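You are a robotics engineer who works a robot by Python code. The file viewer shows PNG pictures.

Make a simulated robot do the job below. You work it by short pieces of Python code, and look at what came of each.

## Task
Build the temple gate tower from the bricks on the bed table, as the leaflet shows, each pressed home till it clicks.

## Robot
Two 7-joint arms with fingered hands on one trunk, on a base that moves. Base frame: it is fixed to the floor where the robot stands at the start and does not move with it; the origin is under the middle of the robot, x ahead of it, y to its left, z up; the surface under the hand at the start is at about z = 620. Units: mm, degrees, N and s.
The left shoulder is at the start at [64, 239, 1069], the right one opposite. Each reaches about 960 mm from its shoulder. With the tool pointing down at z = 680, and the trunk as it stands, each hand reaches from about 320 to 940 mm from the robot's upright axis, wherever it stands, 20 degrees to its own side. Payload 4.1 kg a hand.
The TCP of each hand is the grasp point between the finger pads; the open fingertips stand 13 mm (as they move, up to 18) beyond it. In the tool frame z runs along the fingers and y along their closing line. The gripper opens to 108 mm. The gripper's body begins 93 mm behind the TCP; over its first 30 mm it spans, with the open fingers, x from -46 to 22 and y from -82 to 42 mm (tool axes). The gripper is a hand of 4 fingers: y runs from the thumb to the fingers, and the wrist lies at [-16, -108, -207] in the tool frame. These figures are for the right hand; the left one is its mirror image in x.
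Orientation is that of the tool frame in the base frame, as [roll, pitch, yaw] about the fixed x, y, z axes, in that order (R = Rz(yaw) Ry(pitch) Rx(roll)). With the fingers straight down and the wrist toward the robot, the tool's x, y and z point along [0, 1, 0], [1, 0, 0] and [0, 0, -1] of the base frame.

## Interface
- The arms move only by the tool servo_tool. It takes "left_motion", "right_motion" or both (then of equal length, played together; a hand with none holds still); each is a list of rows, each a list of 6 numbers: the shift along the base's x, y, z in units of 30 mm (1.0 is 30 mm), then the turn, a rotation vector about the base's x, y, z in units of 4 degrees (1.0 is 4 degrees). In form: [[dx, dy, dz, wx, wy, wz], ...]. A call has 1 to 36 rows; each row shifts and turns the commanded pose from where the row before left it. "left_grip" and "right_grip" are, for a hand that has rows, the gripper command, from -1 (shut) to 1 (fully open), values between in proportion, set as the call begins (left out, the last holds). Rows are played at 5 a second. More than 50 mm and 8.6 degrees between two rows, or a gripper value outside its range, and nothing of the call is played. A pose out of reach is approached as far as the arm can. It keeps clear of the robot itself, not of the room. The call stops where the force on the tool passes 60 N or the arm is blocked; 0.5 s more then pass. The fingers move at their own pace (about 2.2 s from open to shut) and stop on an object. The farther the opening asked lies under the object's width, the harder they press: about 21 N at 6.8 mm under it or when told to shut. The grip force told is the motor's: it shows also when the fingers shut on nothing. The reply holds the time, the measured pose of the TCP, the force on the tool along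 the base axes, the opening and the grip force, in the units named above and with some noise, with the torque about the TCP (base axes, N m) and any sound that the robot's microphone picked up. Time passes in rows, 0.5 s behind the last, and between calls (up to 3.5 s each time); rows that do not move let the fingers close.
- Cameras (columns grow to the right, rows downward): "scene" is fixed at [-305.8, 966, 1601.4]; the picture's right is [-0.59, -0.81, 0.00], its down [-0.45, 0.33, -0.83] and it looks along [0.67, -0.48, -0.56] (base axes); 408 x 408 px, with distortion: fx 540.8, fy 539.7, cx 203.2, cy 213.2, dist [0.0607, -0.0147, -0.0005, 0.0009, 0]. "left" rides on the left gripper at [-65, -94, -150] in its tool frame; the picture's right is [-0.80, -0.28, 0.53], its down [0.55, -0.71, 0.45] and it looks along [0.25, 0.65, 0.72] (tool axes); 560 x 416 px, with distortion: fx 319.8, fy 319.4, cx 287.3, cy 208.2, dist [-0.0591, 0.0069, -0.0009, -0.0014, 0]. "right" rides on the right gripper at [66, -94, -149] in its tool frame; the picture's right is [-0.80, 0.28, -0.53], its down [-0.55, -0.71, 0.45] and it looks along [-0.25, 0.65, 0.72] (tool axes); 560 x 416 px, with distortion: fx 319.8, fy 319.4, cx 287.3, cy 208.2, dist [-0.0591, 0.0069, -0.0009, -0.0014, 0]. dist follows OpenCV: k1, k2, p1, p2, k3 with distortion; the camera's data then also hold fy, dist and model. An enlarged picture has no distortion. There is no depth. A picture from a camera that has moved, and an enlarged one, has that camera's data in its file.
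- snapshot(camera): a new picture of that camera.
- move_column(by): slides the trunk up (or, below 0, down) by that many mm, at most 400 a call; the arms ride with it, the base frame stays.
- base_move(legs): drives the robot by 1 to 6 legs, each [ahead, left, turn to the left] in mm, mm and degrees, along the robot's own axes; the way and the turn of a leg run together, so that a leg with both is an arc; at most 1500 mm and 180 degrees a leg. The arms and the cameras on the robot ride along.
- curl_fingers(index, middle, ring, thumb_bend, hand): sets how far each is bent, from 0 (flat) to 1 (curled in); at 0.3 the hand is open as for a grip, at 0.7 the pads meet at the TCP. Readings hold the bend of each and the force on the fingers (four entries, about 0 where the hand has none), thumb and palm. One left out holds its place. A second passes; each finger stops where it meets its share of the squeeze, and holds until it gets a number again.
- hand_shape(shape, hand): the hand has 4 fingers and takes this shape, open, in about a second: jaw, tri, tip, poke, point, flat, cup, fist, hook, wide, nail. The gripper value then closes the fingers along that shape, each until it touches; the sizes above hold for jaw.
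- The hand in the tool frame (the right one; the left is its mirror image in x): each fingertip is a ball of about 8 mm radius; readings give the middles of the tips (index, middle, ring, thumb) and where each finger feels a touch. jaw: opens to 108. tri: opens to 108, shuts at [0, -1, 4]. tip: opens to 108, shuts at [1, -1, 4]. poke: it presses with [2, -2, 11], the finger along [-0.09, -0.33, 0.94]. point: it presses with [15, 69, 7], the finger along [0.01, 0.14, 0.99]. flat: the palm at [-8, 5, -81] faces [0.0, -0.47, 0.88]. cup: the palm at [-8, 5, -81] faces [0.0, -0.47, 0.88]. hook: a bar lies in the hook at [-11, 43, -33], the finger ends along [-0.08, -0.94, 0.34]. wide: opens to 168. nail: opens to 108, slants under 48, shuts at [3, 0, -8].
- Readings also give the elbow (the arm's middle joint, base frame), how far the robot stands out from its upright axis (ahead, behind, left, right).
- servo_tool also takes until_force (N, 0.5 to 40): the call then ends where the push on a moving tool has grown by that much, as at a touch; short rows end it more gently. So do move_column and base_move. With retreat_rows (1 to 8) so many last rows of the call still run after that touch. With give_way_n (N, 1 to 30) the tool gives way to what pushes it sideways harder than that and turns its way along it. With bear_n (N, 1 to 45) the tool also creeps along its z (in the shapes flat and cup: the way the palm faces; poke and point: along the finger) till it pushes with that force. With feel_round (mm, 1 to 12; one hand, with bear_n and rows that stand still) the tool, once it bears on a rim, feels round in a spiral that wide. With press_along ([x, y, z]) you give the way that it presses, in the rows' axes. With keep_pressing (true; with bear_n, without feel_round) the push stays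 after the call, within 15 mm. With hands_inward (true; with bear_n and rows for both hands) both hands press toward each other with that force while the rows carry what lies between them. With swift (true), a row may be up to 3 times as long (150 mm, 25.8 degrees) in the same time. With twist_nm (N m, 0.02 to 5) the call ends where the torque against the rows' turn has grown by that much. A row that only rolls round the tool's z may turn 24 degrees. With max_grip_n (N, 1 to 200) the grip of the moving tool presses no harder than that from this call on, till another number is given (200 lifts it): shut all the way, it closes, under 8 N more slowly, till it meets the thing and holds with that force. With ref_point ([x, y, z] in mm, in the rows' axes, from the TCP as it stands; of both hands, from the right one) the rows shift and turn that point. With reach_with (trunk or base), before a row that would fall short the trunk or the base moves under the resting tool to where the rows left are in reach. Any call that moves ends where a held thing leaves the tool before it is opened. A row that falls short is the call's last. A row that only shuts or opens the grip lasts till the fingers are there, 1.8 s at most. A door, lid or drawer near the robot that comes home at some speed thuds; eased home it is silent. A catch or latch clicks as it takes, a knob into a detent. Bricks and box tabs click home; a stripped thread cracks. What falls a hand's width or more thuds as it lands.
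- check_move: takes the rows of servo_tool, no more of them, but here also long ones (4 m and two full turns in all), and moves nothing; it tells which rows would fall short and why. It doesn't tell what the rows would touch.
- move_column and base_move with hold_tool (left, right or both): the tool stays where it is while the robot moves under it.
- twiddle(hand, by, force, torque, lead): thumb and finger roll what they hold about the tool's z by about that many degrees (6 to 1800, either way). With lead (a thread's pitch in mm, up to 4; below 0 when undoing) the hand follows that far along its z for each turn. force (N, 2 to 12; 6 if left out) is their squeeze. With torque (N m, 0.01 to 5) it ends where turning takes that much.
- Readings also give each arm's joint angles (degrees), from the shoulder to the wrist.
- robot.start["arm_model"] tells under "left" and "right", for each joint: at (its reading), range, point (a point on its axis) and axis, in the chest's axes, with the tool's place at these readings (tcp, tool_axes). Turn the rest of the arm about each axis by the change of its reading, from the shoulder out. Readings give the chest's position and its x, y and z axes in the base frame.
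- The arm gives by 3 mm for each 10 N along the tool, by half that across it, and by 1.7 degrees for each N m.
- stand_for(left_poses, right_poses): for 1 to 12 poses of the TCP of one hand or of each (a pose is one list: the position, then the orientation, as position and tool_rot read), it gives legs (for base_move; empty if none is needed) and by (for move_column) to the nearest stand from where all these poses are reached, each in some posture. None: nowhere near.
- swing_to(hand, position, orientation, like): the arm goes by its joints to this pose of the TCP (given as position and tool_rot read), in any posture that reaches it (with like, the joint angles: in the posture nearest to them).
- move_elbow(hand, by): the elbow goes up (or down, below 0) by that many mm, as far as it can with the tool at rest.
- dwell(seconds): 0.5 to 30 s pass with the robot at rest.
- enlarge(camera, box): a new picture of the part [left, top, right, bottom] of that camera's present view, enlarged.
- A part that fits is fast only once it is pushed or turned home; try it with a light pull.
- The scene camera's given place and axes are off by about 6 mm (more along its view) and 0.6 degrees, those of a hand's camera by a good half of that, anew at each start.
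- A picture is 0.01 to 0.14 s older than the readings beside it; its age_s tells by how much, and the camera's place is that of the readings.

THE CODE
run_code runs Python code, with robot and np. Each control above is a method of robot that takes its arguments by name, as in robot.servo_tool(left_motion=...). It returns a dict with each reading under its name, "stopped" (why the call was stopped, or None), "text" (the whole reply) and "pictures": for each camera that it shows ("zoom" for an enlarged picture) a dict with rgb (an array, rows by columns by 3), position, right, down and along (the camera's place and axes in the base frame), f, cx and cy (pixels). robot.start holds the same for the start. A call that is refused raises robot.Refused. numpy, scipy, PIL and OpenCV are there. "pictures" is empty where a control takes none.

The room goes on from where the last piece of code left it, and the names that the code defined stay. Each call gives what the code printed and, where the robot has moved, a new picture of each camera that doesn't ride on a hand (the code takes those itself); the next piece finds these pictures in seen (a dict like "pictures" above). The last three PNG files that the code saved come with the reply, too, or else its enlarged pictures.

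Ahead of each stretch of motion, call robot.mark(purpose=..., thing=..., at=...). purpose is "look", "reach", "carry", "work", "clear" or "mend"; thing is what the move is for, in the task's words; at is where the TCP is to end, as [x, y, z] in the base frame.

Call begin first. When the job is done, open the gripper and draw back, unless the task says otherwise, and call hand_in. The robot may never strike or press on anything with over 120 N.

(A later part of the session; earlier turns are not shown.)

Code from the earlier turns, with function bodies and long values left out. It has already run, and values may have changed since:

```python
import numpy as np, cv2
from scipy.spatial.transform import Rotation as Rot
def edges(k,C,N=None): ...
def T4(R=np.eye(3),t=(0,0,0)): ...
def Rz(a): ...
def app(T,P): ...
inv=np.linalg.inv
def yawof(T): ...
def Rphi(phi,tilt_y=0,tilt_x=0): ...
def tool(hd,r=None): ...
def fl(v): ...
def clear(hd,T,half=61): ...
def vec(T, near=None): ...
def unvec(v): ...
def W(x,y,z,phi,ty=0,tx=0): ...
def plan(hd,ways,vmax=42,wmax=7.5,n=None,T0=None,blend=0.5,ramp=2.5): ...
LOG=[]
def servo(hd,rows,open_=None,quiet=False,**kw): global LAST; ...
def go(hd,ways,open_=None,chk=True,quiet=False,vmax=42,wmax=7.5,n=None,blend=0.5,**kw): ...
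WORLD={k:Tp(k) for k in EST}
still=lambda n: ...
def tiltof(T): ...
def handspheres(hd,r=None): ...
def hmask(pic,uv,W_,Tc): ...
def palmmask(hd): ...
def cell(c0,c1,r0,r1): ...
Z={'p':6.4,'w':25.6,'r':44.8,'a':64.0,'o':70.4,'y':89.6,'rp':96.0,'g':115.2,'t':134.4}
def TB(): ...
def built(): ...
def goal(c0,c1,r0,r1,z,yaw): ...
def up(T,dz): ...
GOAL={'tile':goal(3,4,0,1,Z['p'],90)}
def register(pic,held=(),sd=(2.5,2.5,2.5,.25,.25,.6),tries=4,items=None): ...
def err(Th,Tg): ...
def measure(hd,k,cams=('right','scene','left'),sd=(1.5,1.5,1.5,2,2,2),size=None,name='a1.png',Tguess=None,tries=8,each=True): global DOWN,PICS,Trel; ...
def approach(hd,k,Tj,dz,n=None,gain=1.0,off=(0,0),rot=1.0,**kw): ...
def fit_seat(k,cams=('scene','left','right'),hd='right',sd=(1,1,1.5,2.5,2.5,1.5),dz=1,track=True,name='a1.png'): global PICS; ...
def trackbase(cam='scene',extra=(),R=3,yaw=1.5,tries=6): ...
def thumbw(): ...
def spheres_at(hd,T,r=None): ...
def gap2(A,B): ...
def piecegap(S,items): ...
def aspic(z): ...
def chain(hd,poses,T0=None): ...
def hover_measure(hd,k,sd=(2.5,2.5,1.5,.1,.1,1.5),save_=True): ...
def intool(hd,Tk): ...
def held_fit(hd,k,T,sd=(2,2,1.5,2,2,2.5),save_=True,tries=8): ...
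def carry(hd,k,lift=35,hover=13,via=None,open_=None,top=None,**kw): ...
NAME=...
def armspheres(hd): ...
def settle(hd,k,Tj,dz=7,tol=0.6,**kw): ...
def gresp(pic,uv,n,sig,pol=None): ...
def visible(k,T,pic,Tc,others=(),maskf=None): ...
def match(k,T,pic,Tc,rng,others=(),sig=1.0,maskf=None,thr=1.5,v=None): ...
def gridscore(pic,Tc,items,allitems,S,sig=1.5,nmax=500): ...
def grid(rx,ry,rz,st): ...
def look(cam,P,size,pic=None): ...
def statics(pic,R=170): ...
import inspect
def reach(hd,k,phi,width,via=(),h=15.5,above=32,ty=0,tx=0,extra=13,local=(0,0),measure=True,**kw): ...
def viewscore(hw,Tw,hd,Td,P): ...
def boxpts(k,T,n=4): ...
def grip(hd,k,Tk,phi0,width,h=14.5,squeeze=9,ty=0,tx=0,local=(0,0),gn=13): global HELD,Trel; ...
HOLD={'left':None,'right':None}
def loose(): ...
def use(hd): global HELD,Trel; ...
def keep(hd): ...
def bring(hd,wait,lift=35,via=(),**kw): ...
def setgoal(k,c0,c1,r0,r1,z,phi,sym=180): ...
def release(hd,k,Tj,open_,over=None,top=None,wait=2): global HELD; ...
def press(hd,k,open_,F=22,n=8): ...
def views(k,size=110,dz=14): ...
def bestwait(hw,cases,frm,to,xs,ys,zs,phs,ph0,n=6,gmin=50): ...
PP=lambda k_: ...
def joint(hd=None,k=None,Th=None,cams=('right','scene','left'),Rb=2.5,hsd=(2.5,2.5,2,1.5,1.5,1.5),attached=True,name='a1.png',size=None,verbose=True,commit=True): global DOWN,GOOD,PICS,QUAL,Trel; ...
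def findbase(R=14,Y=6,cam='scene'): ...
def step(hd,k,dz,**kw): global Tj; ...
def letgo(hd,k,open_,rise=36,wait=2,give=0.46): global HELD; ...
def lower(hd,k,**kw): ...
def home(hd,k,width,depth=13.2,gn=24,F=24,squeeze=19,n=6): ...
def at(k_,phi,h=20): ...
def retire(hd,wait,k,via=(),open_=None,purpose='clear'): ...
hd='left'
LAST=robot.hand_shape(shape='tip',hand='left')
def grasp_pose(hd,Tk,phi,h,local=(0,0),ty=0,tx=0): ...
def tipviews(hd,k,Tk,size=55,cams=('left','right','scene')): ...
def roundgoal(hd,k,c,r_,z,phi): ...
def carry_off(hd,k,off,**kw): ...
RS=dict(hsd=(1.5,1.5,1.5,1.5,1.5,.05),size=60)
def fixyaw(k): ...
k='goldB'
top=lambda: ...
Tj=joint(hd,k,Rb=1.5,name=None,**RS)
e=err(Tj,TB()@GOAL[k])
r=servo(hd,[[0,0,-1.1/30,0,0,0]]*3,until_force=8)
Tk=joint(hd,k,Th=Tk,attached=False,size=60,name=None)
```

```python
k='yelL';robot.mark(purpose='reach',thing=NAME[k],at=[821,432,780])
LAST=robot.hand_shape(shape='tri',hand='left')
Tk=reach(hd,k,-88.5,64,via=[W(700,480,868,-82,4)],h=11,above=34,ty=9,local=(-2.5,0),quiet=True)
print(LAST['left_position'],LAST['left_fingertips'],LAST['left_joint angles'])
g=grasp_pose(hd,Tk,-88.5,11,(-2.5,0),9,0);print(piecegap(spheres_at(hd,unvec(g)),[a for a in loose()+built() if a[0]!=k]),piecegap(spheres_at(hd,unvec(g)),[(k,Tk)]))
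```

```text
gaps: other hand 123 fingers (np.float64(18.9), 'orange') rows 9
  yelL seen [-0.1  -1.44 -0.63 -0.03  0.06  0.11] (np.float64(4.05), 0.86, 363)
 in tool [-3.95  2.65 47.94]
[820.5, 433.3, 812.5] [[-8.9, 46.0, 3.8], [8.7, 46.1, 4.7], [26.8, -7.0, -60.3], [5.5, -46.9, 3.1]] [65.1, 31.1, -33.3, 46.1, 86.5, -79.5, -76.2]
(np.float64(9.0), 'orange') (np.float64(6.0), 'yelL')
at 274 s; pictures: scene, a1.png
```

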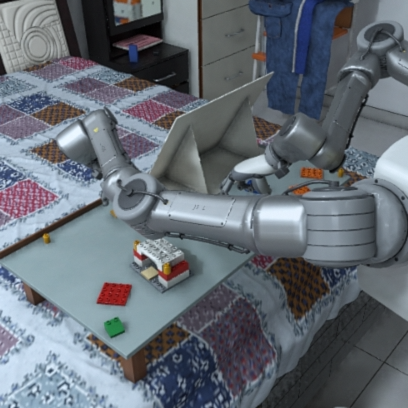

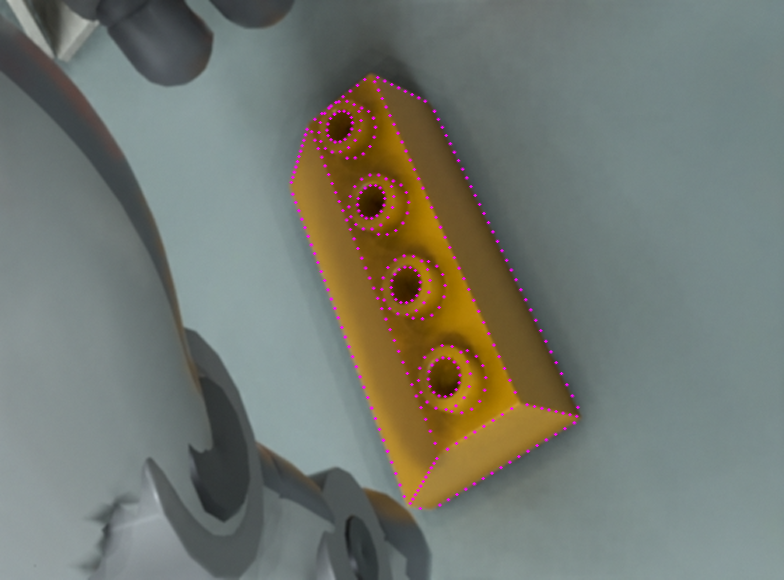

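```python
Th=grip(hd,k,Tk,-88.5,64,h=11.8,ty=9,local=(-2.5,0),squeeze=10)
GOAL['oplA']=goal(1,3,1,4,Z['a'],0);GOAL['oplB']=goal(4,6,1,4,Z['a'],0)
TOP=lambda k_:np.vstack([boxpts(k_,TB()@GOAL[k_]),boxpts('archA',TB()@GOAL['archA'])])
cases=[('right',at('oplA',95,10),TOP('oplA')),('right',at('oplB',95,10),TOP('oplB'))]
_W=W
def W(x,y,z,phi,ty=9,tx=0): return _W(x,y,z,phi,ty,tx)
try: bestwait('left',cases,[820,432,820],[580,490,880],range(480,761,40),range(600,761,30),(880,920,960),(-45,-60,-75,-88),-84,n=8)
finally: W=_W
```

```text
down [818.4, 430.9, 781.2] want [820.1 430.7 779.8]
t 277.9 stopped: None | pos [818.5, 430.7, 781.4] rot [-179.9, -9.0, 1.5] F [0.4, -0.9, 0.4] M [0.0, 0.04, 0.01] gap 58.0 grip 12.6
   tips [[-8.7, 37.4, 4.4], [9.4, 36.9, 3.2], [26.1, -5.7, -69.3], [3.8, -36.8, 2.9]] ff [5.7, 6.5, 0.0, 0.1, 12.2, 0.1] q [64.2, 29.0, -33.4, 42.3, 85.9, -77.4, -79.4] elbow [450.3, 543.6, 1017.1]
   >> left_mean force: [-0.13, 0.18, -0.11]
   >> left_touch: [[-9.7, 31.8, 3.7], [8.5, 32.0, 4.4], -, [3.6, -32.4, 2.8]]
   >> right_mean force: [0.17, 0.13, -0.03]
   >> left joints allow a turn about the tool's z of: [0.0, -180.0]
 held yelL [-0.43 -0.62  0.53 -0.72  0.07 -0.52] (np.float64(3.76), 0.85, 319) in tool [ 2.6   0.65 16.96]
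   (-0.04, [0.62, 0.59], 341, 72, 572, 560, 690, 880, -75)
   (-0.06, [0.88, 0.66], 320, 55, 611, 480, 660, 880, -45)
   (-0.06, [0.83, 0.66], 360, 61, 623, 480, 660, 920, -60)
   (-0.06, [0.83, 0.61], 298, 52, 562, 520, 660, 880, -45)
   (-0.07, [0.81, 0.62], 336, 52, 611, 480, 660, 880, -60)
   (-0.07, [0.8, 0.66], 355, 80, 655, 480, 690, 880, -60)
   (-0.07, [0.45, 0.5], 331, 60, 439, 680, 630, 920, -88)
   (-0.08, [0.7, 0.58], 353, 75, 609, 520, 690, 880, -75)
at 278 s; pictures: scene, a1.png
```

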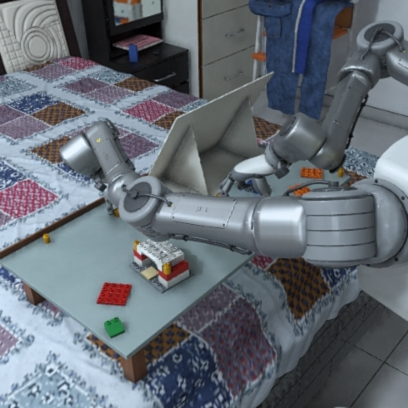

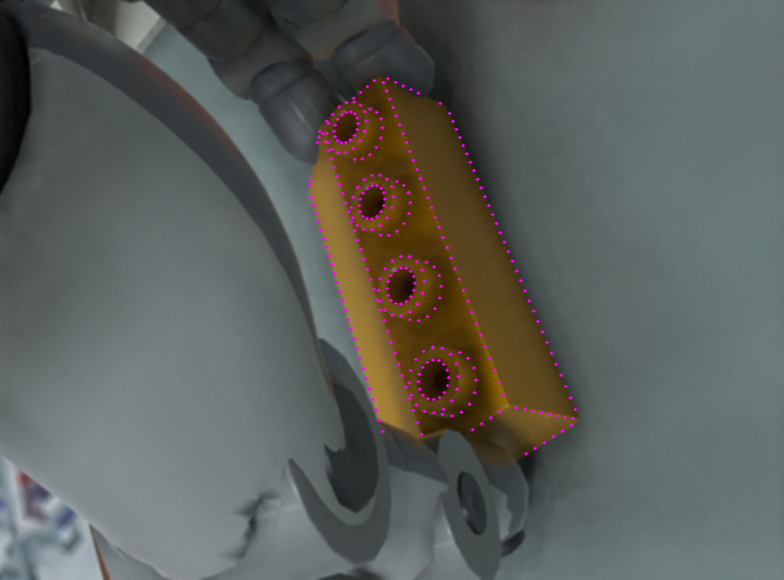

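```python
LWAIT=W(550,675,885,-62,9)
print([ (viewscore('left',unvec(LWAIT),h_,Td,P),round(gap2(spheres_at('left',unvec(LWAIT)),spheres_at(h_,Td)))) for h_,Td,P in cases])
bring('left',LWAIT,lift=50,via=[W(700,570,875,-76,9)],quiet=True);print(LAST['left_position'],LAST['left_grip_force'],LAST['left_touch'])
Th=held_fit('left','yelL',tool('left')@HOLD['left'][1],save_=False);HOLD['left']=('yelL',inv(tool('left'))@Th)
hd='right';use(hd);k='oplA'
Tk=reach(hd,k,-11.3,64,via=[W(570,60,850,-2)],h=8,above=24,tx=-1,extra=14,quiet=True)
print(LAST['right_position'],LAST['right_fingertips'])
g=grasp_pose(hd,Tk,-11.3,8,(0,0),0,-1);print(g,piecegap(spheres_at(hd,unvec(g)),[a for a in loose()+built() if a[0]!=k]),piecegap(spheres_at(hd,unvec(g)),[(k,Tk)]))
```

```text
[((np.float64(0.69), 327), 61), ((np.float64(0.55), 320), 69)]
gaps: other hand 221 fingers (np.float64(40.1), 'orange') piece (np.float64(43.9), 'orange')
[549.6, 675.2, 883.6] 11.3 [[-10.0, 32.4, 3.7], [8.6, 32.1, 4.3], None, [3.6, -32.1, 3.0]]
 held yelL [-0.07  1.44  0.99  0.33  0.54  0.25] (np.float64(4.09), 0.74, 321) in tool [ 3.35 -0.66 16.08]
gaps: other hand 287 fingers (np.float64(14.7), 'oplA') rows 11
  oplA seen [ 0.3  -1.02 -0.81 -0.02 -0.01  0.02] (np.float64(4.22), 0.85, 651)
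 in tool [-1.41  0.34 37.  ]
[599.0, -24.0, 800.0] [[9.0, 46.8, 3.9], [-7.9, 46.5, 4.0], [-26.3, -6.8, -60.6], [-5.4, -47.4, 3.0]]
[599.78 -24.76 774.71 -11.3    0.    -1.  ] (np.float64(29.6), 'oplB') (np.float64(5.7), 'oplA')
at 285 s; pictures: scene, a1.png
```

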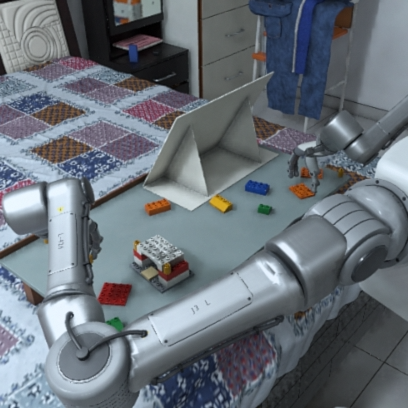

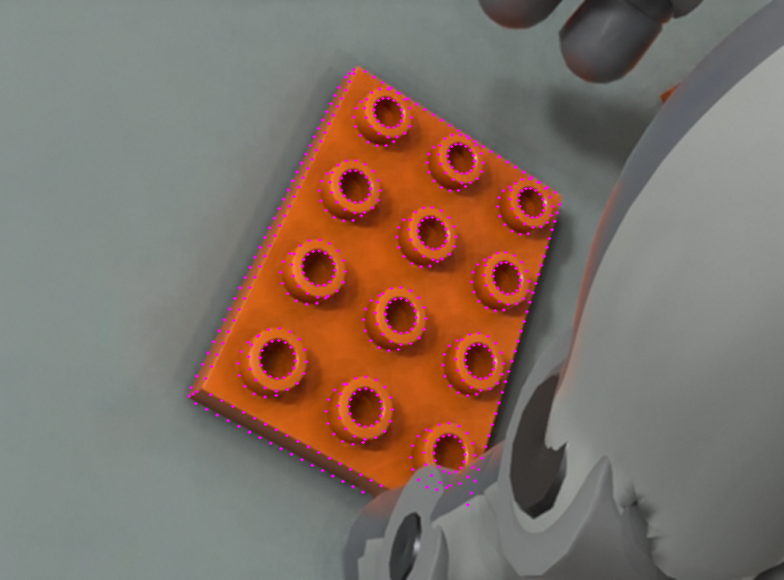

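```python
y=yawof(Tk);ph=y+90*round((-11.3-y)/90)
g=grasp_pose(hd,Tk,ph,9.5,(0,0),0,-1)
go(hd,[g],vmax=9,quiet=True,until_force=4);print(LAST['stopped'],LAST['right_position'])
r=servo(hd,still(3),bear_n=5,press_along=[0,0,-1])
Tk2=held_fit(hd,k,Tk,sd=(1.5,1.5,1,.1,.1,1),save_=False)
tipviews(hd,k,Tk2,size=110)
```

```text
stopped in row 6 (right hand): the force on the tool changed by as much as was asked; the commanded pose now lies on the row's line, as far along as the tool got [600.9, -24.6, 776.9]
t 287.5 stopped: None | pos [599.7, -23.7, 775.2] rot [179.2, -0.1, 78.9] F [0.1, -0.5, 5.3] M [0.05, 0.27, 0.06] gap 78.0 grip 0.0
   tips [[9.0, 46.8, 3.9], [-7.9, 46.5, 4.0], [-26.3, -6.8, -60.6], [-5.4, -47.4, 3.0]] ff [0.0, 0.0, 0.1, 0.1, 5.5, 0.1] q [72.8, 64.8, -104.3, 125.7, 24.7, -67.4, 112.8] elbow [365.9, -306.7, 1128.7]
   >> left_mean force: [-0.3, 0.23, -0.13]
   >> left_touch: [[-10.9, 32.0, 4.5], [9.5, 31.5, 5.2], -, [3.8, -31.7, 3.3]]
   >> right_mean force: [0.29, -0.55, 3.73]
   >> right_touch: [-, -, -, [-2.1, -53.0, 12.6]]
   >> right joints allow a turn about the tool's z of: [80.0, -360.0]
 held oplA [ 0.61 -0.04  0.6  -0.01 -0.04  0.14] (np.float64(4.08), 0.85, 523) in tool [-1.97  0.79 11.59]
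at 288 s; pictures: scene, a1.png
```

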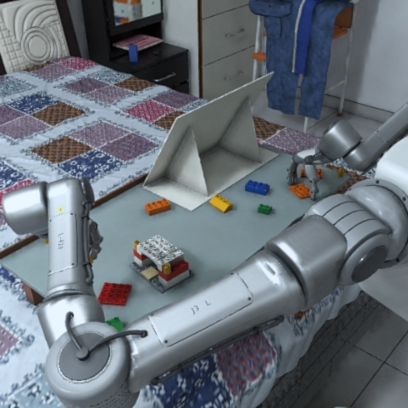

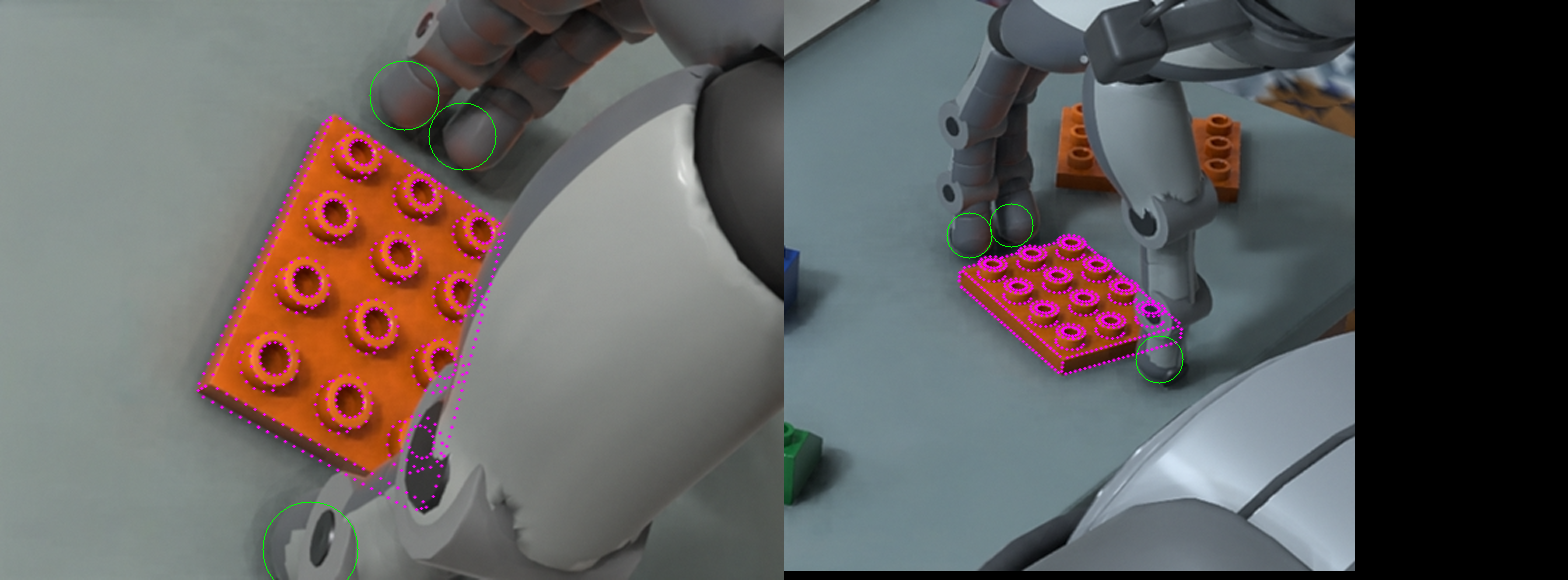

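```python
r=servo(hd,still(4),open_=66,bear_n=12,press_along=[0,0,-1])
r=servo(hd,still(3),open_=54,max_grip_n=11,bear_n=12,press_along=[0,0,-1])
Th=held_fit(hd,k,Tk2,sd=(1.5,1.5,1,.5,.5,1.5),save_=False)
tipviews(hd,k,Th,size=100)
```

```text
t 289.7 stopped: None | pos [601.5, -23.8, 778.0] rot [179.5, 0.0, 78.9] F [1.0, -1.0, 11.6] M [0.1, 0.48, 0.0] gap 68.0 grip 0.0
   tips [[8.5, 41.5, 3.6], [-8.8, 41.2, 4.3], [-26.3, -6.8, -60.6], [-4.6, -40.7, 2.7]] ff [0.1, 0.9, 0.1, 0.1, 11.3, 0.0] q [72.8, 64.7, -104.1, 125.5, 25.3, -67.2, 112.5] elbow [366.7, -302.8, 1128.8]
   >> left_mean force: [0.09, -0.21, -0.26]
   >> left_touch: [[-9.4, 32.2, 3.9], [9.7, 31.6, 3.8], -, [3.2, -31.6, 3.1]]
   >> right_mean force: [0.85, -0.79, 12.54]
   >> right_touch: [-, [-14.1, 41.2, 13.0], -, [-1.2, -45.8, 12.1]]
   >> right joints allow a turn about the tool's z of: [80.0, -360.0]
t 290.8 stopped: None | pos [600.2, -23.0, 776.4] rot [179.3, -0.2, 78.9] F [-1.0, -1.0, 11.6] M [0.03, 0.36, 0.03] gap 58.6 grip 4.8
   tips [[10.1, 34.4, 4.6], [-8.7, 34.3, 4.1], [-26.5, -6.7, -63.3], [-4.2, -39.9, 2.7]] ff [1.6, 2.8, 0.1, 0.1, 11.2, 0.0] q [72.7, 64.7, -104.2, 125.6, 25.0, -67.3, 112.6] elbow [366.7, -302.8, 1128.8]
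   >> left_mean force: [0.0, 0.07, -0.2]
   >> left_touch: [[-9.4, 32.4, 4.4], [9.3, 32.0, 4.2], -, [3.4, -31.3, 2.5]]
   >> right_mean force: [-0.25, -1.29, 12.21]
   >> right_touch: [[9.6, 29.2, 6.5], [-12.0, 32.2, 10.9], -, [-1.3, -42.7, 10.7]]
   >> right joints allow a turn about the tool's z of: [80.0, -360.0]
 held oplA [-1.77  0.6  -0.12 -0.18 -0.41  1.71] (np.float64(4.15), 0.88, 460) in tool [-2.52 -1.42 12.87]
at 291 s; pictures: scene, a1.png
```

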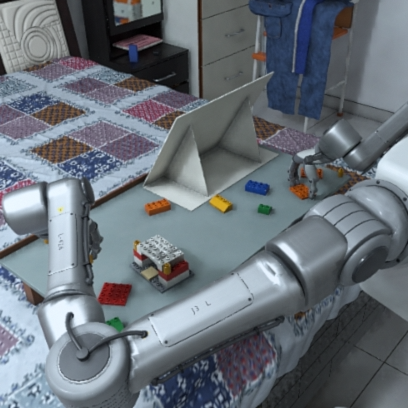

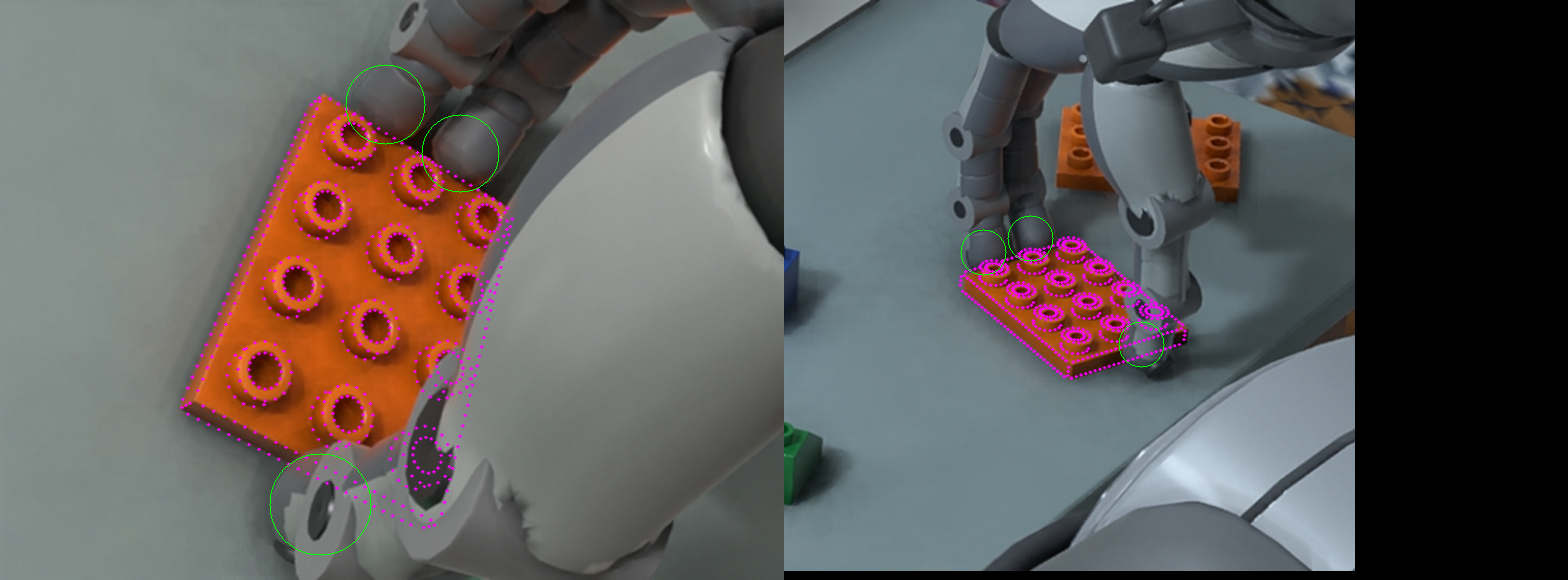

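```python
Trel=inv(tool(hd))@Th;HELD=k;keep(hd)
setgoal(k,1,3,1,4,Z['a'],95)
robot.mark(purpose='carry',thing=NAME[k],at=fl(vec(TB()@GOAL[k]@inv(Trel))[:3]))
r=servo(hd,[[0,0,f/30,0,0,0] for f in (2.5,3,3,5,7,7)])
Th=held_fit(hd,k,tool(hd)@Trel,sd=(2,2,1.5,2,2,2),save_=False)
tipviews(hd,k,Th,size=100)
```

```text
goal oplA hand heading 93.3 yaw 180
t 292.6 stopped: stopped in row 6 (right hand): the held thing left the tool; the commanded pose is now the measured one | pos [599.8, -24.4, 789.2] rot [178.9, -0.1, 78.6] F [0.2, 0.0, 0.0] M [-0.03, -0.01, 0.01] gap 53.7 grip 0.0
   tips [[9.7, 35.0, 3.5], [-8.7, 34.3, 4.1], [-27.0, -7.2, -60.2], [-3.0, -34.2, 2.3]] ff [0.0, 0.1, 0.1, 0.0, 0.0, 0.0] q [73.2, 65.7, -103.0, 127.1, 25.9, -68.6, 112.3] elbow [364.8, -305.2, 1132.6]
   >> left_touch: [[-9.6, 31.9, 3.7], [9.4, 32.5, 4.2], -, [4.1, -32.8, 3.4]]
   >> right joints allow a turn about the tool's z of: [80.0, -360.0]
   >> stopped in row 6 (right hand): the held thing left the tool; the commanded pose is now the measured one
 held oplA [-1.51  3.31  0.07  3.15 -0.65 -0.46] (np.float64(1.82), 0.28, 466) in tool [ 0.42 -3.56 12.77]
at 293 s; pictures: scene, a1.png
```

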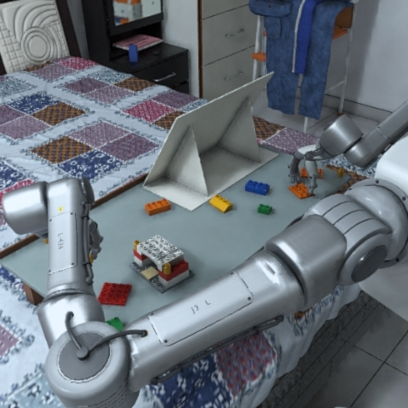

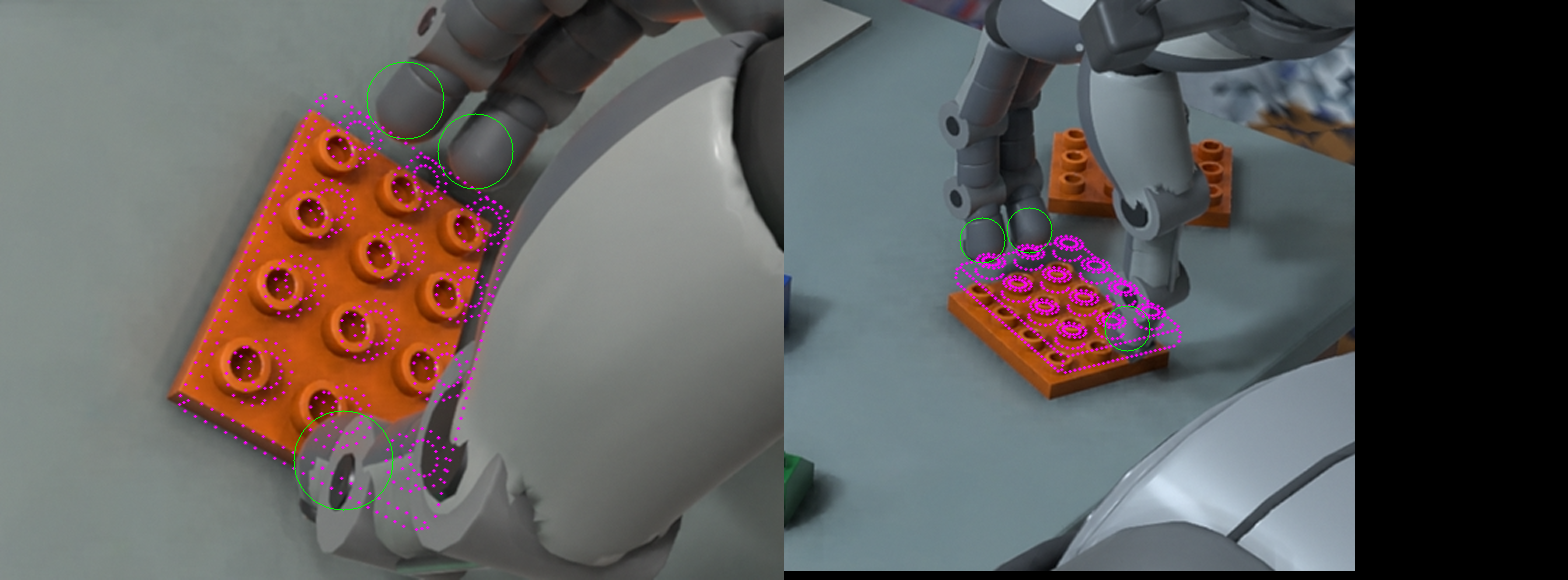

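```python
HELD=None;HOLD[hd]=None
WORLD[k]=Tk2
Tk=hover_measure(hd,k,sd=(3,3,1.5,.1,.1,2));print(intool(hd,Tk),yawof(Tk))
WORLD[k]=Tk
for i in (-4,-3,-2,-1):
    r=LOG[i];print(r['t'],r['right_position'],r['right_tool_rot'],r['right_fingertips'],r.get('right_touch'))
```

```text
oplA seen [ 0.56 -0.1  -0.68 -0.02 -0.03 -0.17] (np.float64(4.29), 0.89, 546)
[-1.3   0.8  26.28] 78.70934200659939
287.5 [599.7, -23.7, 775.2] [179.2, -0.1, 78.9] [[9.0, 46.8, 3.9], [-7.9, 46.5, 4.0], [-26.3, -6.8, -60.6], [-5.4, -47.4, 3.0]] [None, None, None, [-2.1, -53.0, 12.6]]
289.7 [601.5, -23.8, 778.0] [179.5, 0.0, 78.9] [[8.5, 41.5, 3.6], [-8.8, 41.2, 4.3], [-26.3, -6.8, -60.6], [-4.6, -40.7, 2.7]] [None, [-14.1, 41.2, 13.0], None, [-1.2, -45.8, 12.1]]
290.8 [600.2, -23.0, 776.4] [179.3, -0.2, 78.9] [[10.1, 34.4, 4.6], [-8.7, 34.3, 4.1], [-26.5, -6.7, -63.3], [-4.2, -39.9, 2.7]] [[9.6, 29.2, 6.5], [-12.0, 32.2, 10.9], None, [-1.3, -42.7, 10.7]]
292.6 [599.8, -24.4, 789.2] [178.9, -0.1, 78.6] [[9.7, 35.0, 3.5], [-8.7, 34.3, 4.1], [-27.0, -7.2, -60.2], [-3.0, -34.2, 2.3]] None
at 293 s; pictures: a1.png
```

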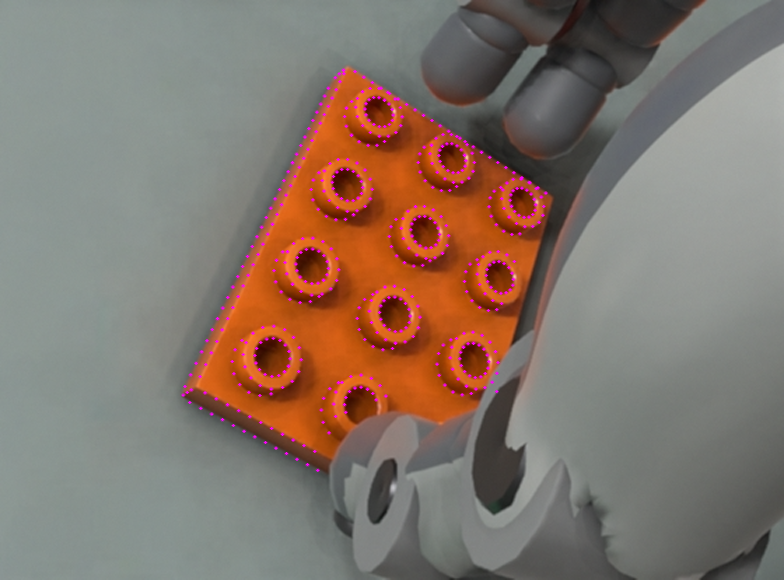

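```python
def plategrip(hd,k,Tk,phi0,x0,width=64,gn=7,tx=-0.4,open_=None,close=44):
    """x0: where the plate's middle is to lie along the tool's x"""
    y=yawof(Tk);ph=y+90*round((phi0-y)/90);xt=Rphi(ph,0,0)[:,0];m=-1.0 if hd=='right' else 1.0
    loc=(Tk[:3,:3].T@(xt*(m-x0)))[:2];g=grasp_pose(hd,Tk,ph,8,loc,0,tx);a=g.copy();a[2]+=11
    ways=[a,g] if tool(hd)[2,3]>a[2]+1 else [g]
    rows,_=plan(hd,ways,vmax=5);r=servo(hd,(still(2) if open_ else [])+rows,open_=open_,quiet=True,until_force=2.5)
    print(' down',r[hd+'_position'],'want',g[:3].round(1),r[hd+'_ft_force'],r['stopped'] is not None,r.get(hd+'_touch'))
    Tk2=held_fit(hd,k,Tk,sd=(1.5,1.5,1,.1,.1,1),save_=False);return Tk2
robot.mark(purpose='mend',thing=NAME[k],at=[601,-19,776])
Tk2=plategrip(hd,k,Tk,-11.3,-6.5,open_=74)
tipviews(hd,k,Tk2,size=100)
```

```text
down [603.7, -16.7, 776.5] want [602.  -19.5 774.6] [0.1, -0.2, 1.0] False [None, None, None, [-1.2, -49.6, 11.2]]
 held oplA [ 0.58  1.37  0.93 -0.02 -0.06  0.  ] (np.float64(4.22), 0.87, 441) in tool [-8.17 -0.86 12.58]
at 295 s; pictures: scene, a1.png
```

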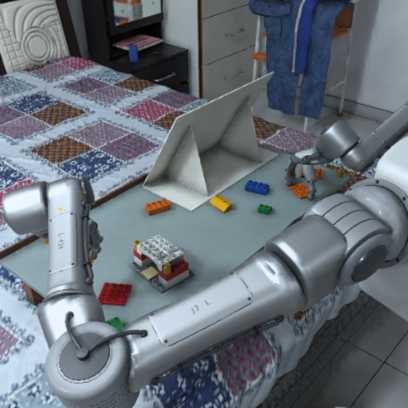

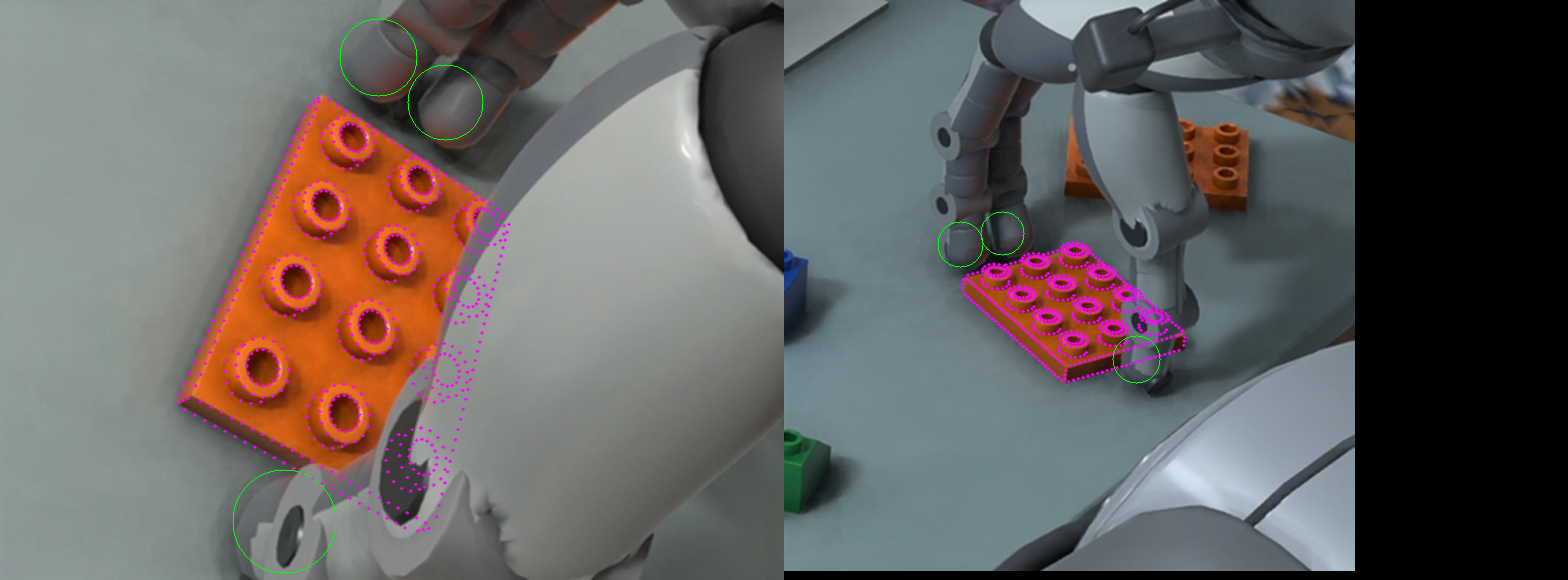

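```python
xt=tool(hd)[:3,0]
r=servo(hd,[fl(np.r_[-1.2*xt/30,0,0,0])]+still(4),open_=42,max_grip_n=7,bear_n=2.5,press_along=[0,0,-1])
Th=held_fit(hd,k,Tk2,sd=(1.5,1.5,1,.7,.7,1.5),save_=False);print(Rot.from_matrix((inv(tool(hd))@Th)[:3,:3]).as_euler('xyz',degrees=True))
tipviews(hd,k,Th,size=100)
```

```text
t 296.5 stopped: None | pos [602.3, -19.5, 777.3] rot [179.4, -0.3, 78.5] F [-1.0, 0.2, 2.9] M [-0.01, 0.05, 0.03] gap 57.0 grip 4.7
   tips [[9.5, 35.7, 4.4], [-9.0, 36.0, 4.4], [-27.2, -8.2, -66.7], [-4.5, -36.8, 2.8]] ff [2.1, 1.7, 0.1, 0.0, 4.7, 0.1] q [72.0, 64.2, -102.7, 125.5, 25.6, -68.2, 112.4] elbow [367.8, -301.3, 1124.2]
   >> left_mean force: [-0.07, 0.2, -0.27]
   >> left_touch: [[-9.8, 32.1, 4.1], [9.0, 32.4, 4.3], -, [4.1, -31.4, 3.5]]
   >> right_mean force: [-0.45, 0.25, 3.61]
   >> right_touch: [[9.9, 31.3, 7.5], [-8.8, 30.5, 7.9], -, [-4.0, -31.9, 7.7]]
   >> right joints allow a turn about the tool's z of: [80.0, -360.0]
 held oplA [-1.89 -0.07 -0.86 -0.28 -0.3   0.61] (np.float64(4.22), 0.92, 405) in tool [-5.6  -1.89 14.24]
[-179.89   -0.55   -0.83]
at 296 s; pictures: scene, a1.png
```

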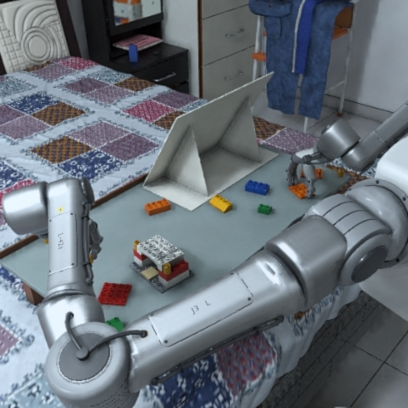

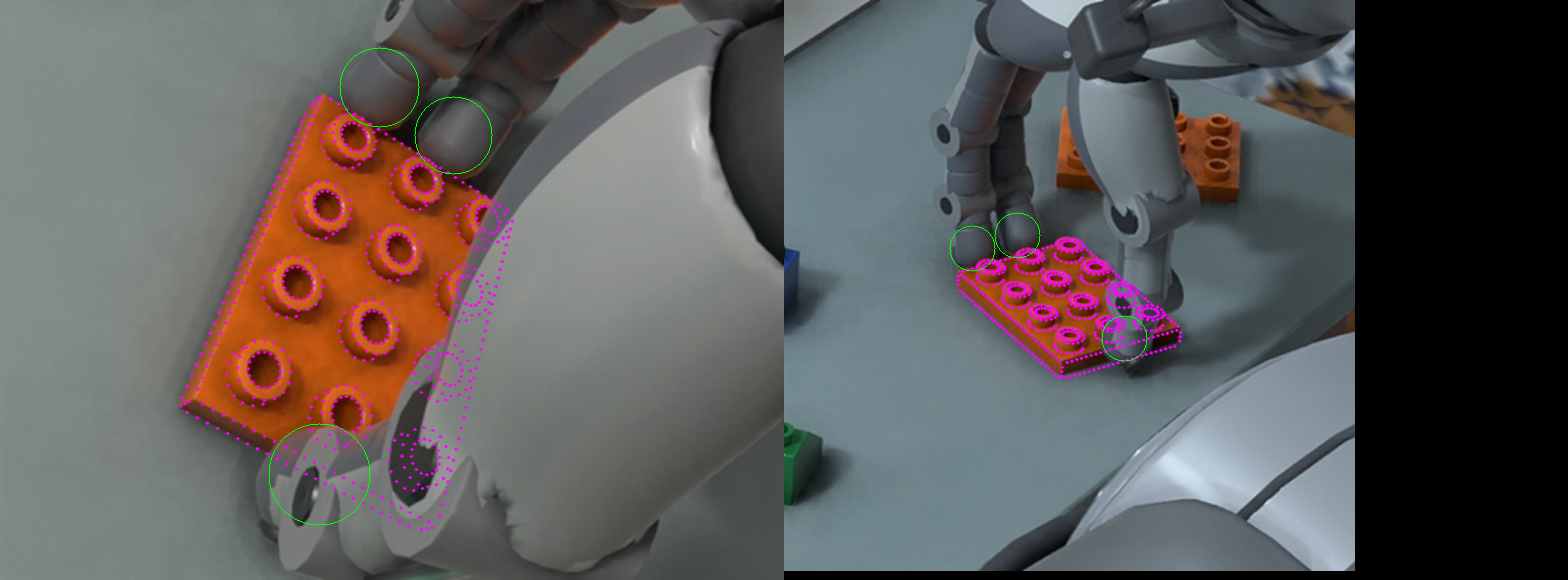

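```python
Trel=inv(tool(hd))@Th;HELD=k;keep(hd)
robot.mark(purpose='carry',thing=NAME[k],at=fl(vec(TB()@GOAL[k]@inv(Trel))[:3]))
r=servo(hd,[[0,0,f/30,0,0,0] for f in (2,4,6)])
Th=held_fit(hd,k,tool(hd)@Trel,sd=(2,2,2,2,2,2),save_=False);print(Rot.from_matrix((inv(tool(hd))@Th)[:3,:3]).as_euler('xyz',degrees=True))
tipviews(hd,k,Th,size=100)
```

```text
t 297.9 stopped: stopped in row 3 (right hand): the held thing left the tool; the commanded pose is now the measured one | pos [603.0, -18.5, 787.7] rot [179.3, -0.3, 78.5] F [-0.2, -0.8, 0.0] M [0.0, 0.02, 0.0] gap 38.1 grip 7.0
   tips [[9.2, 24.6, 4.3], [-9.3, 25.9, 2.8], [-26.5, -7.2, -62.4], [-1.1, -22.9, 1.6]] ff [0.1, 0.0, 0.0, 0.0, 0.0, 0.0] q [72.8, 64.9, -102.2, 126.5, 26.7, -68.7, 111.8] elbow [365.4, -304.1, 1130.6]
   >> left_touch: [[-10.0, 32.6, 3.1], [9.9, 32.1, 3.7], -, [4.0, -32.3, 3.2]]
   >> right joints allow a turn about the tool's z of: [80.0, -360.0]
   >> stopped in row 3 (right hand): the held thing left the tool; the commanded pose is now the measured one
 held oplA [ 0.66 -0.53 -7.31  1.71 -1.06  3.05] (np.float64(2.69), 0.41, 362) in tool [-6.03 -1.22 21.56]
[179.35   1.34  -3.87]
at 298 s; pictures: scene, a1.png
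```

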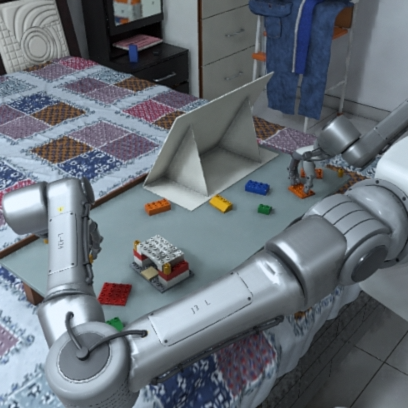

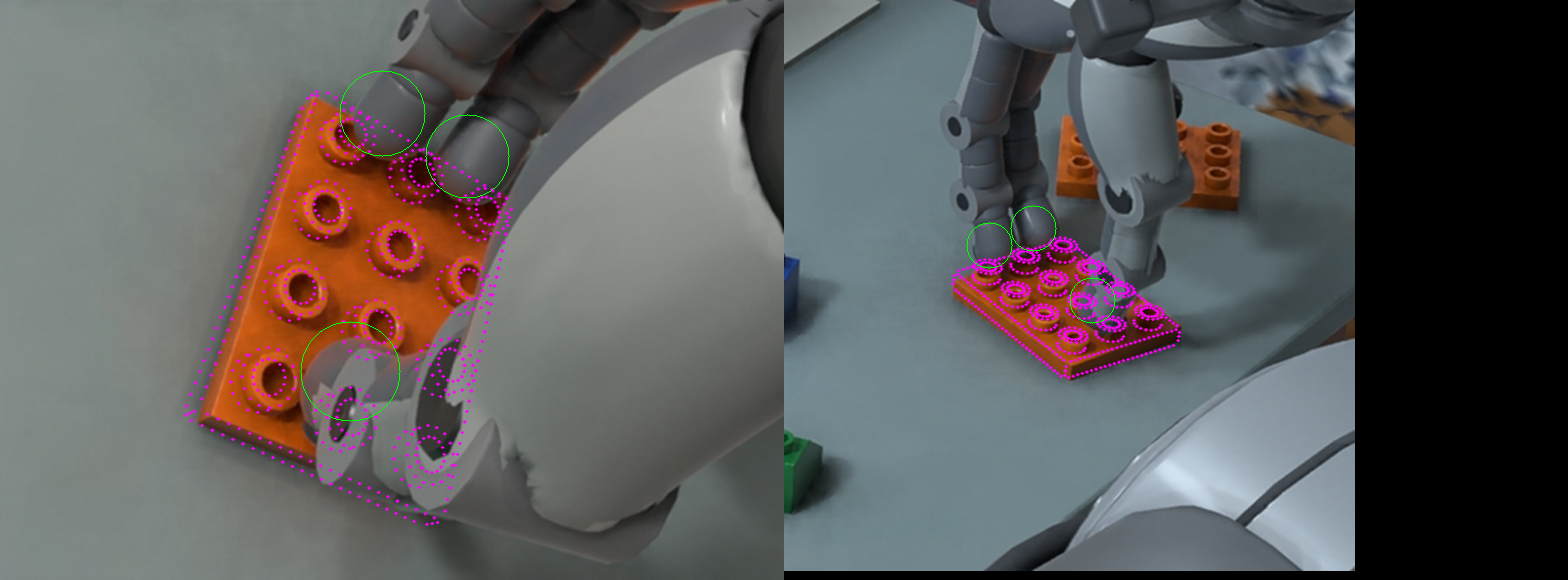

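```python
HELD=None;HOLD[hd]=None
WORLD[k]=Tk2@T4(Rz(4))
Tk=hover_measure(hd,k,sd=(3,3,1.5,.1,.1,3));print(intool(hd,Tk),yawof(Tk))
WORLD[k]=Tk
```

```text
oplA seen [ 0.95 -1.96 -1.01 -0.02 -0.01  1.94] (np.float64(3.82), 0.8, 359)
[-8.06  0.63 24.81] 84.65666426473942
at 298 s; pictures: a1.png
```

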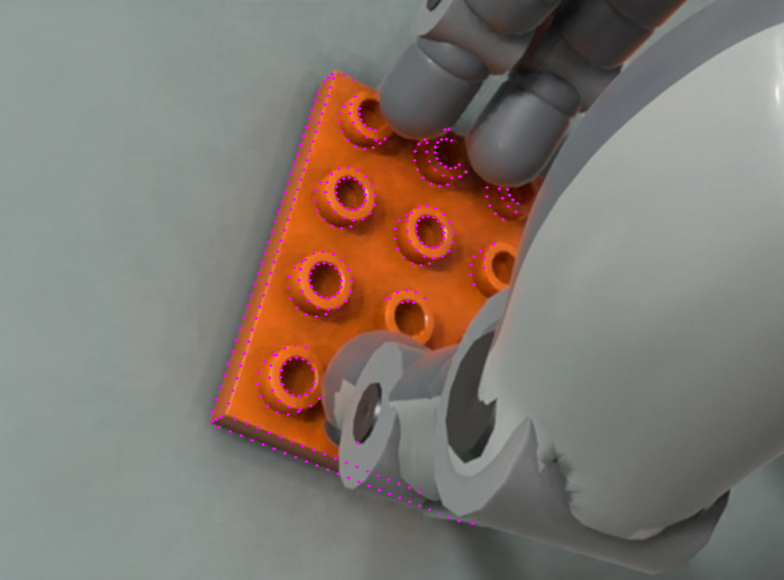

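```python
robot.mark(purpose='mend',thing=NAME[k],at=[602,-20,776])
r=servo(hd,[[0,0,7/30,0,0,0]],quiet=True)
def platedown(hd,k,Tk,phi0,x0,tx=-0.5,open_=None,wait=0):
    y=yawof(Tk);ph=y+90*round((phi0-y)/90);xt=Rphi(ph,0,0)[:,0];m=-1.0 if hd=='right' else 1.0
    loc=(Tk[:3,:3].T@(xt*(m-x0)))[:2];g=grasp_pose(hd,Tk,ph,7.5,loc,0,tx);a=g.copy();a[2]+=14
    ways=[a,g] if tool(hd)[2,3]>a[2]+1 else [g]
    rows,_=plan(hd,ways,vmax=5,wmax=3);r=servo(hd,still(wait)+rows,open_=open_,quiet=True,until_force=3,max_grip_n=9)
    print(' down',r[hd+'_position'],r[hd+'_tool_rot'],'want',g[:3].round(1),r[hd+'_ft_force'],r['stopped'] is not None,r.get(hd+'_touch'))
    return held_fit(hd,k,Tk,sd=(1.5,1.5,1,.1,.1,1),save_=False)
Tk2=platedown(hd,k,Tk,-5,-6,open_=74,wait=3)
tipviews(hd,k,Tk2,size=100)
```

```text
down [602.8, -19.4, 777.1] [179.6, 0.0, 84.4] want [602.9 -20.6 774.1] [1.0, -1.0, 1.1] True [None, [-14.0, 44.4, 13.2], None, None]
 held oplA [ 0.32 -1.13  0.92 -0.01 -0.04  0.04] (np.float64(4.22), 0.86, 455) in tool [-8.26  0.67 13.32]
at 302 s; pictures: scene, a1.png
```

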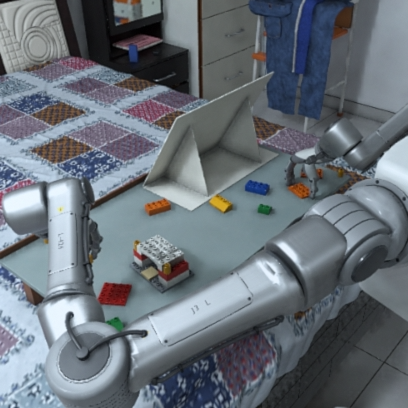

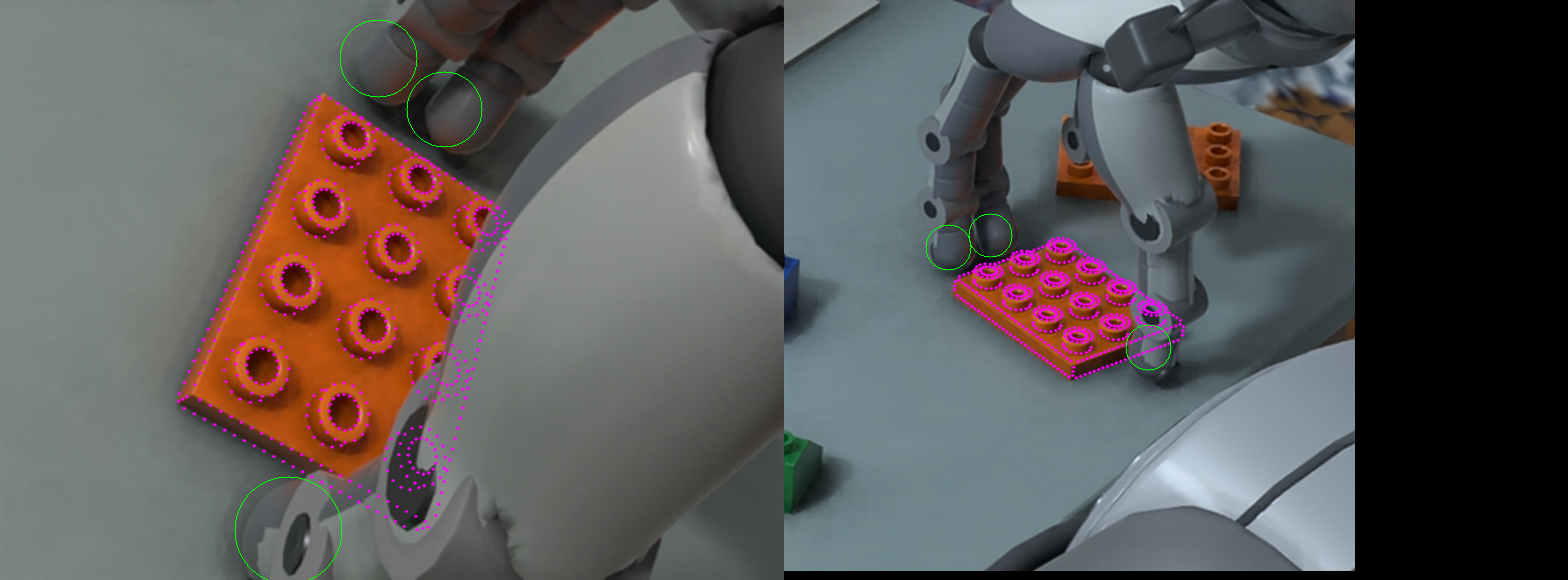

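```python
v=vec(tool(hd));v2=v.copy();v2[5]-=0.55;v2[2]-=4.6;v2[:3]+=-1.2*tool(hd)[:3,0]
rows,_=plan(hd,[v2],n=3);r=servo(hd,rows+still(1),open_=66)
r=servo(hd,still(4),open_=44,max_grip_n=10)
Th=held_fit(hd,k,Tk2,sd=(1.5,1.5,1,.5,.5,1.5),save_=False)
tipviews(hd,k,Th,size=100)
```

```text
t 303.5 stopped: stopped in row 4 (right hand): the held thing left the tool; the commanded pose is now the measured one | pos [600.5, -20.4, 777.0] rot [179.3, 0.1, 84.5] F [0.1, -0.6, 3.0] M [-0.01, 0.09, 0.0] gap 66.4 grip 0.1
   tips [[9.3, 39.9, 4.8], [-8.9, 41.7, 3.2], [-26.6, -7.6, -60.1], [-4.4, -41.5, 3.3]] ff [0.1, 0.0, 0.0, 0.0, 2.6, 0.0] q [70.9, 66.0, -102.3, 125.3, 23.6, -63.6, 106.8] elbow [358.8, -310.8, 1122.2]
   >> left_touch: [[-9.4, 31.5, 4.1], [9.6, 32.4, 4.1], -, [4.6, -31.9, 2.8]]
   >> right_touch: [-, -, -, [-0.5, -46.5, 11.7]]
   >> right joints allow a turn about the tool's z of: [90.0, -360.0]
   >> stopped in row 4 (right hand): the held thing left the tool; the commanded pose is now the measured one
t 304.9 stopped: None | pos [600.0, -20.4, 777.4] rot [179.2, -0.1, 84.4] F [-1.7, -1.0, 3.6] M [-0.04, 0.04, -0.04] gap 57.1 grip 5.0
   tips [[8.9, 34.5, 3.7], [-8.9, 35.3, 4.2], [-27.5, -7.0, -64.7], [-3.8, -37.8, 3.7]] ff [1.8, 1.9, 0.0, 0.0, 5.2, 0.0] q [70.9, 66.0, -102.2, 125.3, 23.4, -63.7, 106.9] elbow [355.5, -310.9, 1126.3]
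   >> left_mean force: [0.05, 0.02, -0.2]
   >> left_touch: [[-9.3, 32.7, 5.5], [9.7, 32.3, 5.1], -, [3.5, -31.7, 3.3]]
   >> right_mean force: [-0.47, 0.01, 2.95]
   >> right_touch: [[8.6, 31.0, 7.6], [-8.8, 29.9, 8.0], -, [-4.2, -32.9, 6.8]]
   >> right joints allow a turn about the tool's z of: [90.0, -360.0]
 held oplA [-2.35  1.53 -0.38 -0.08 -0.37 -0.19] (np.float64(4.11), 0.92, 429) in tool [-5.72  0.79 14.01]
at 305 s; pictures: scene, a1.png
```

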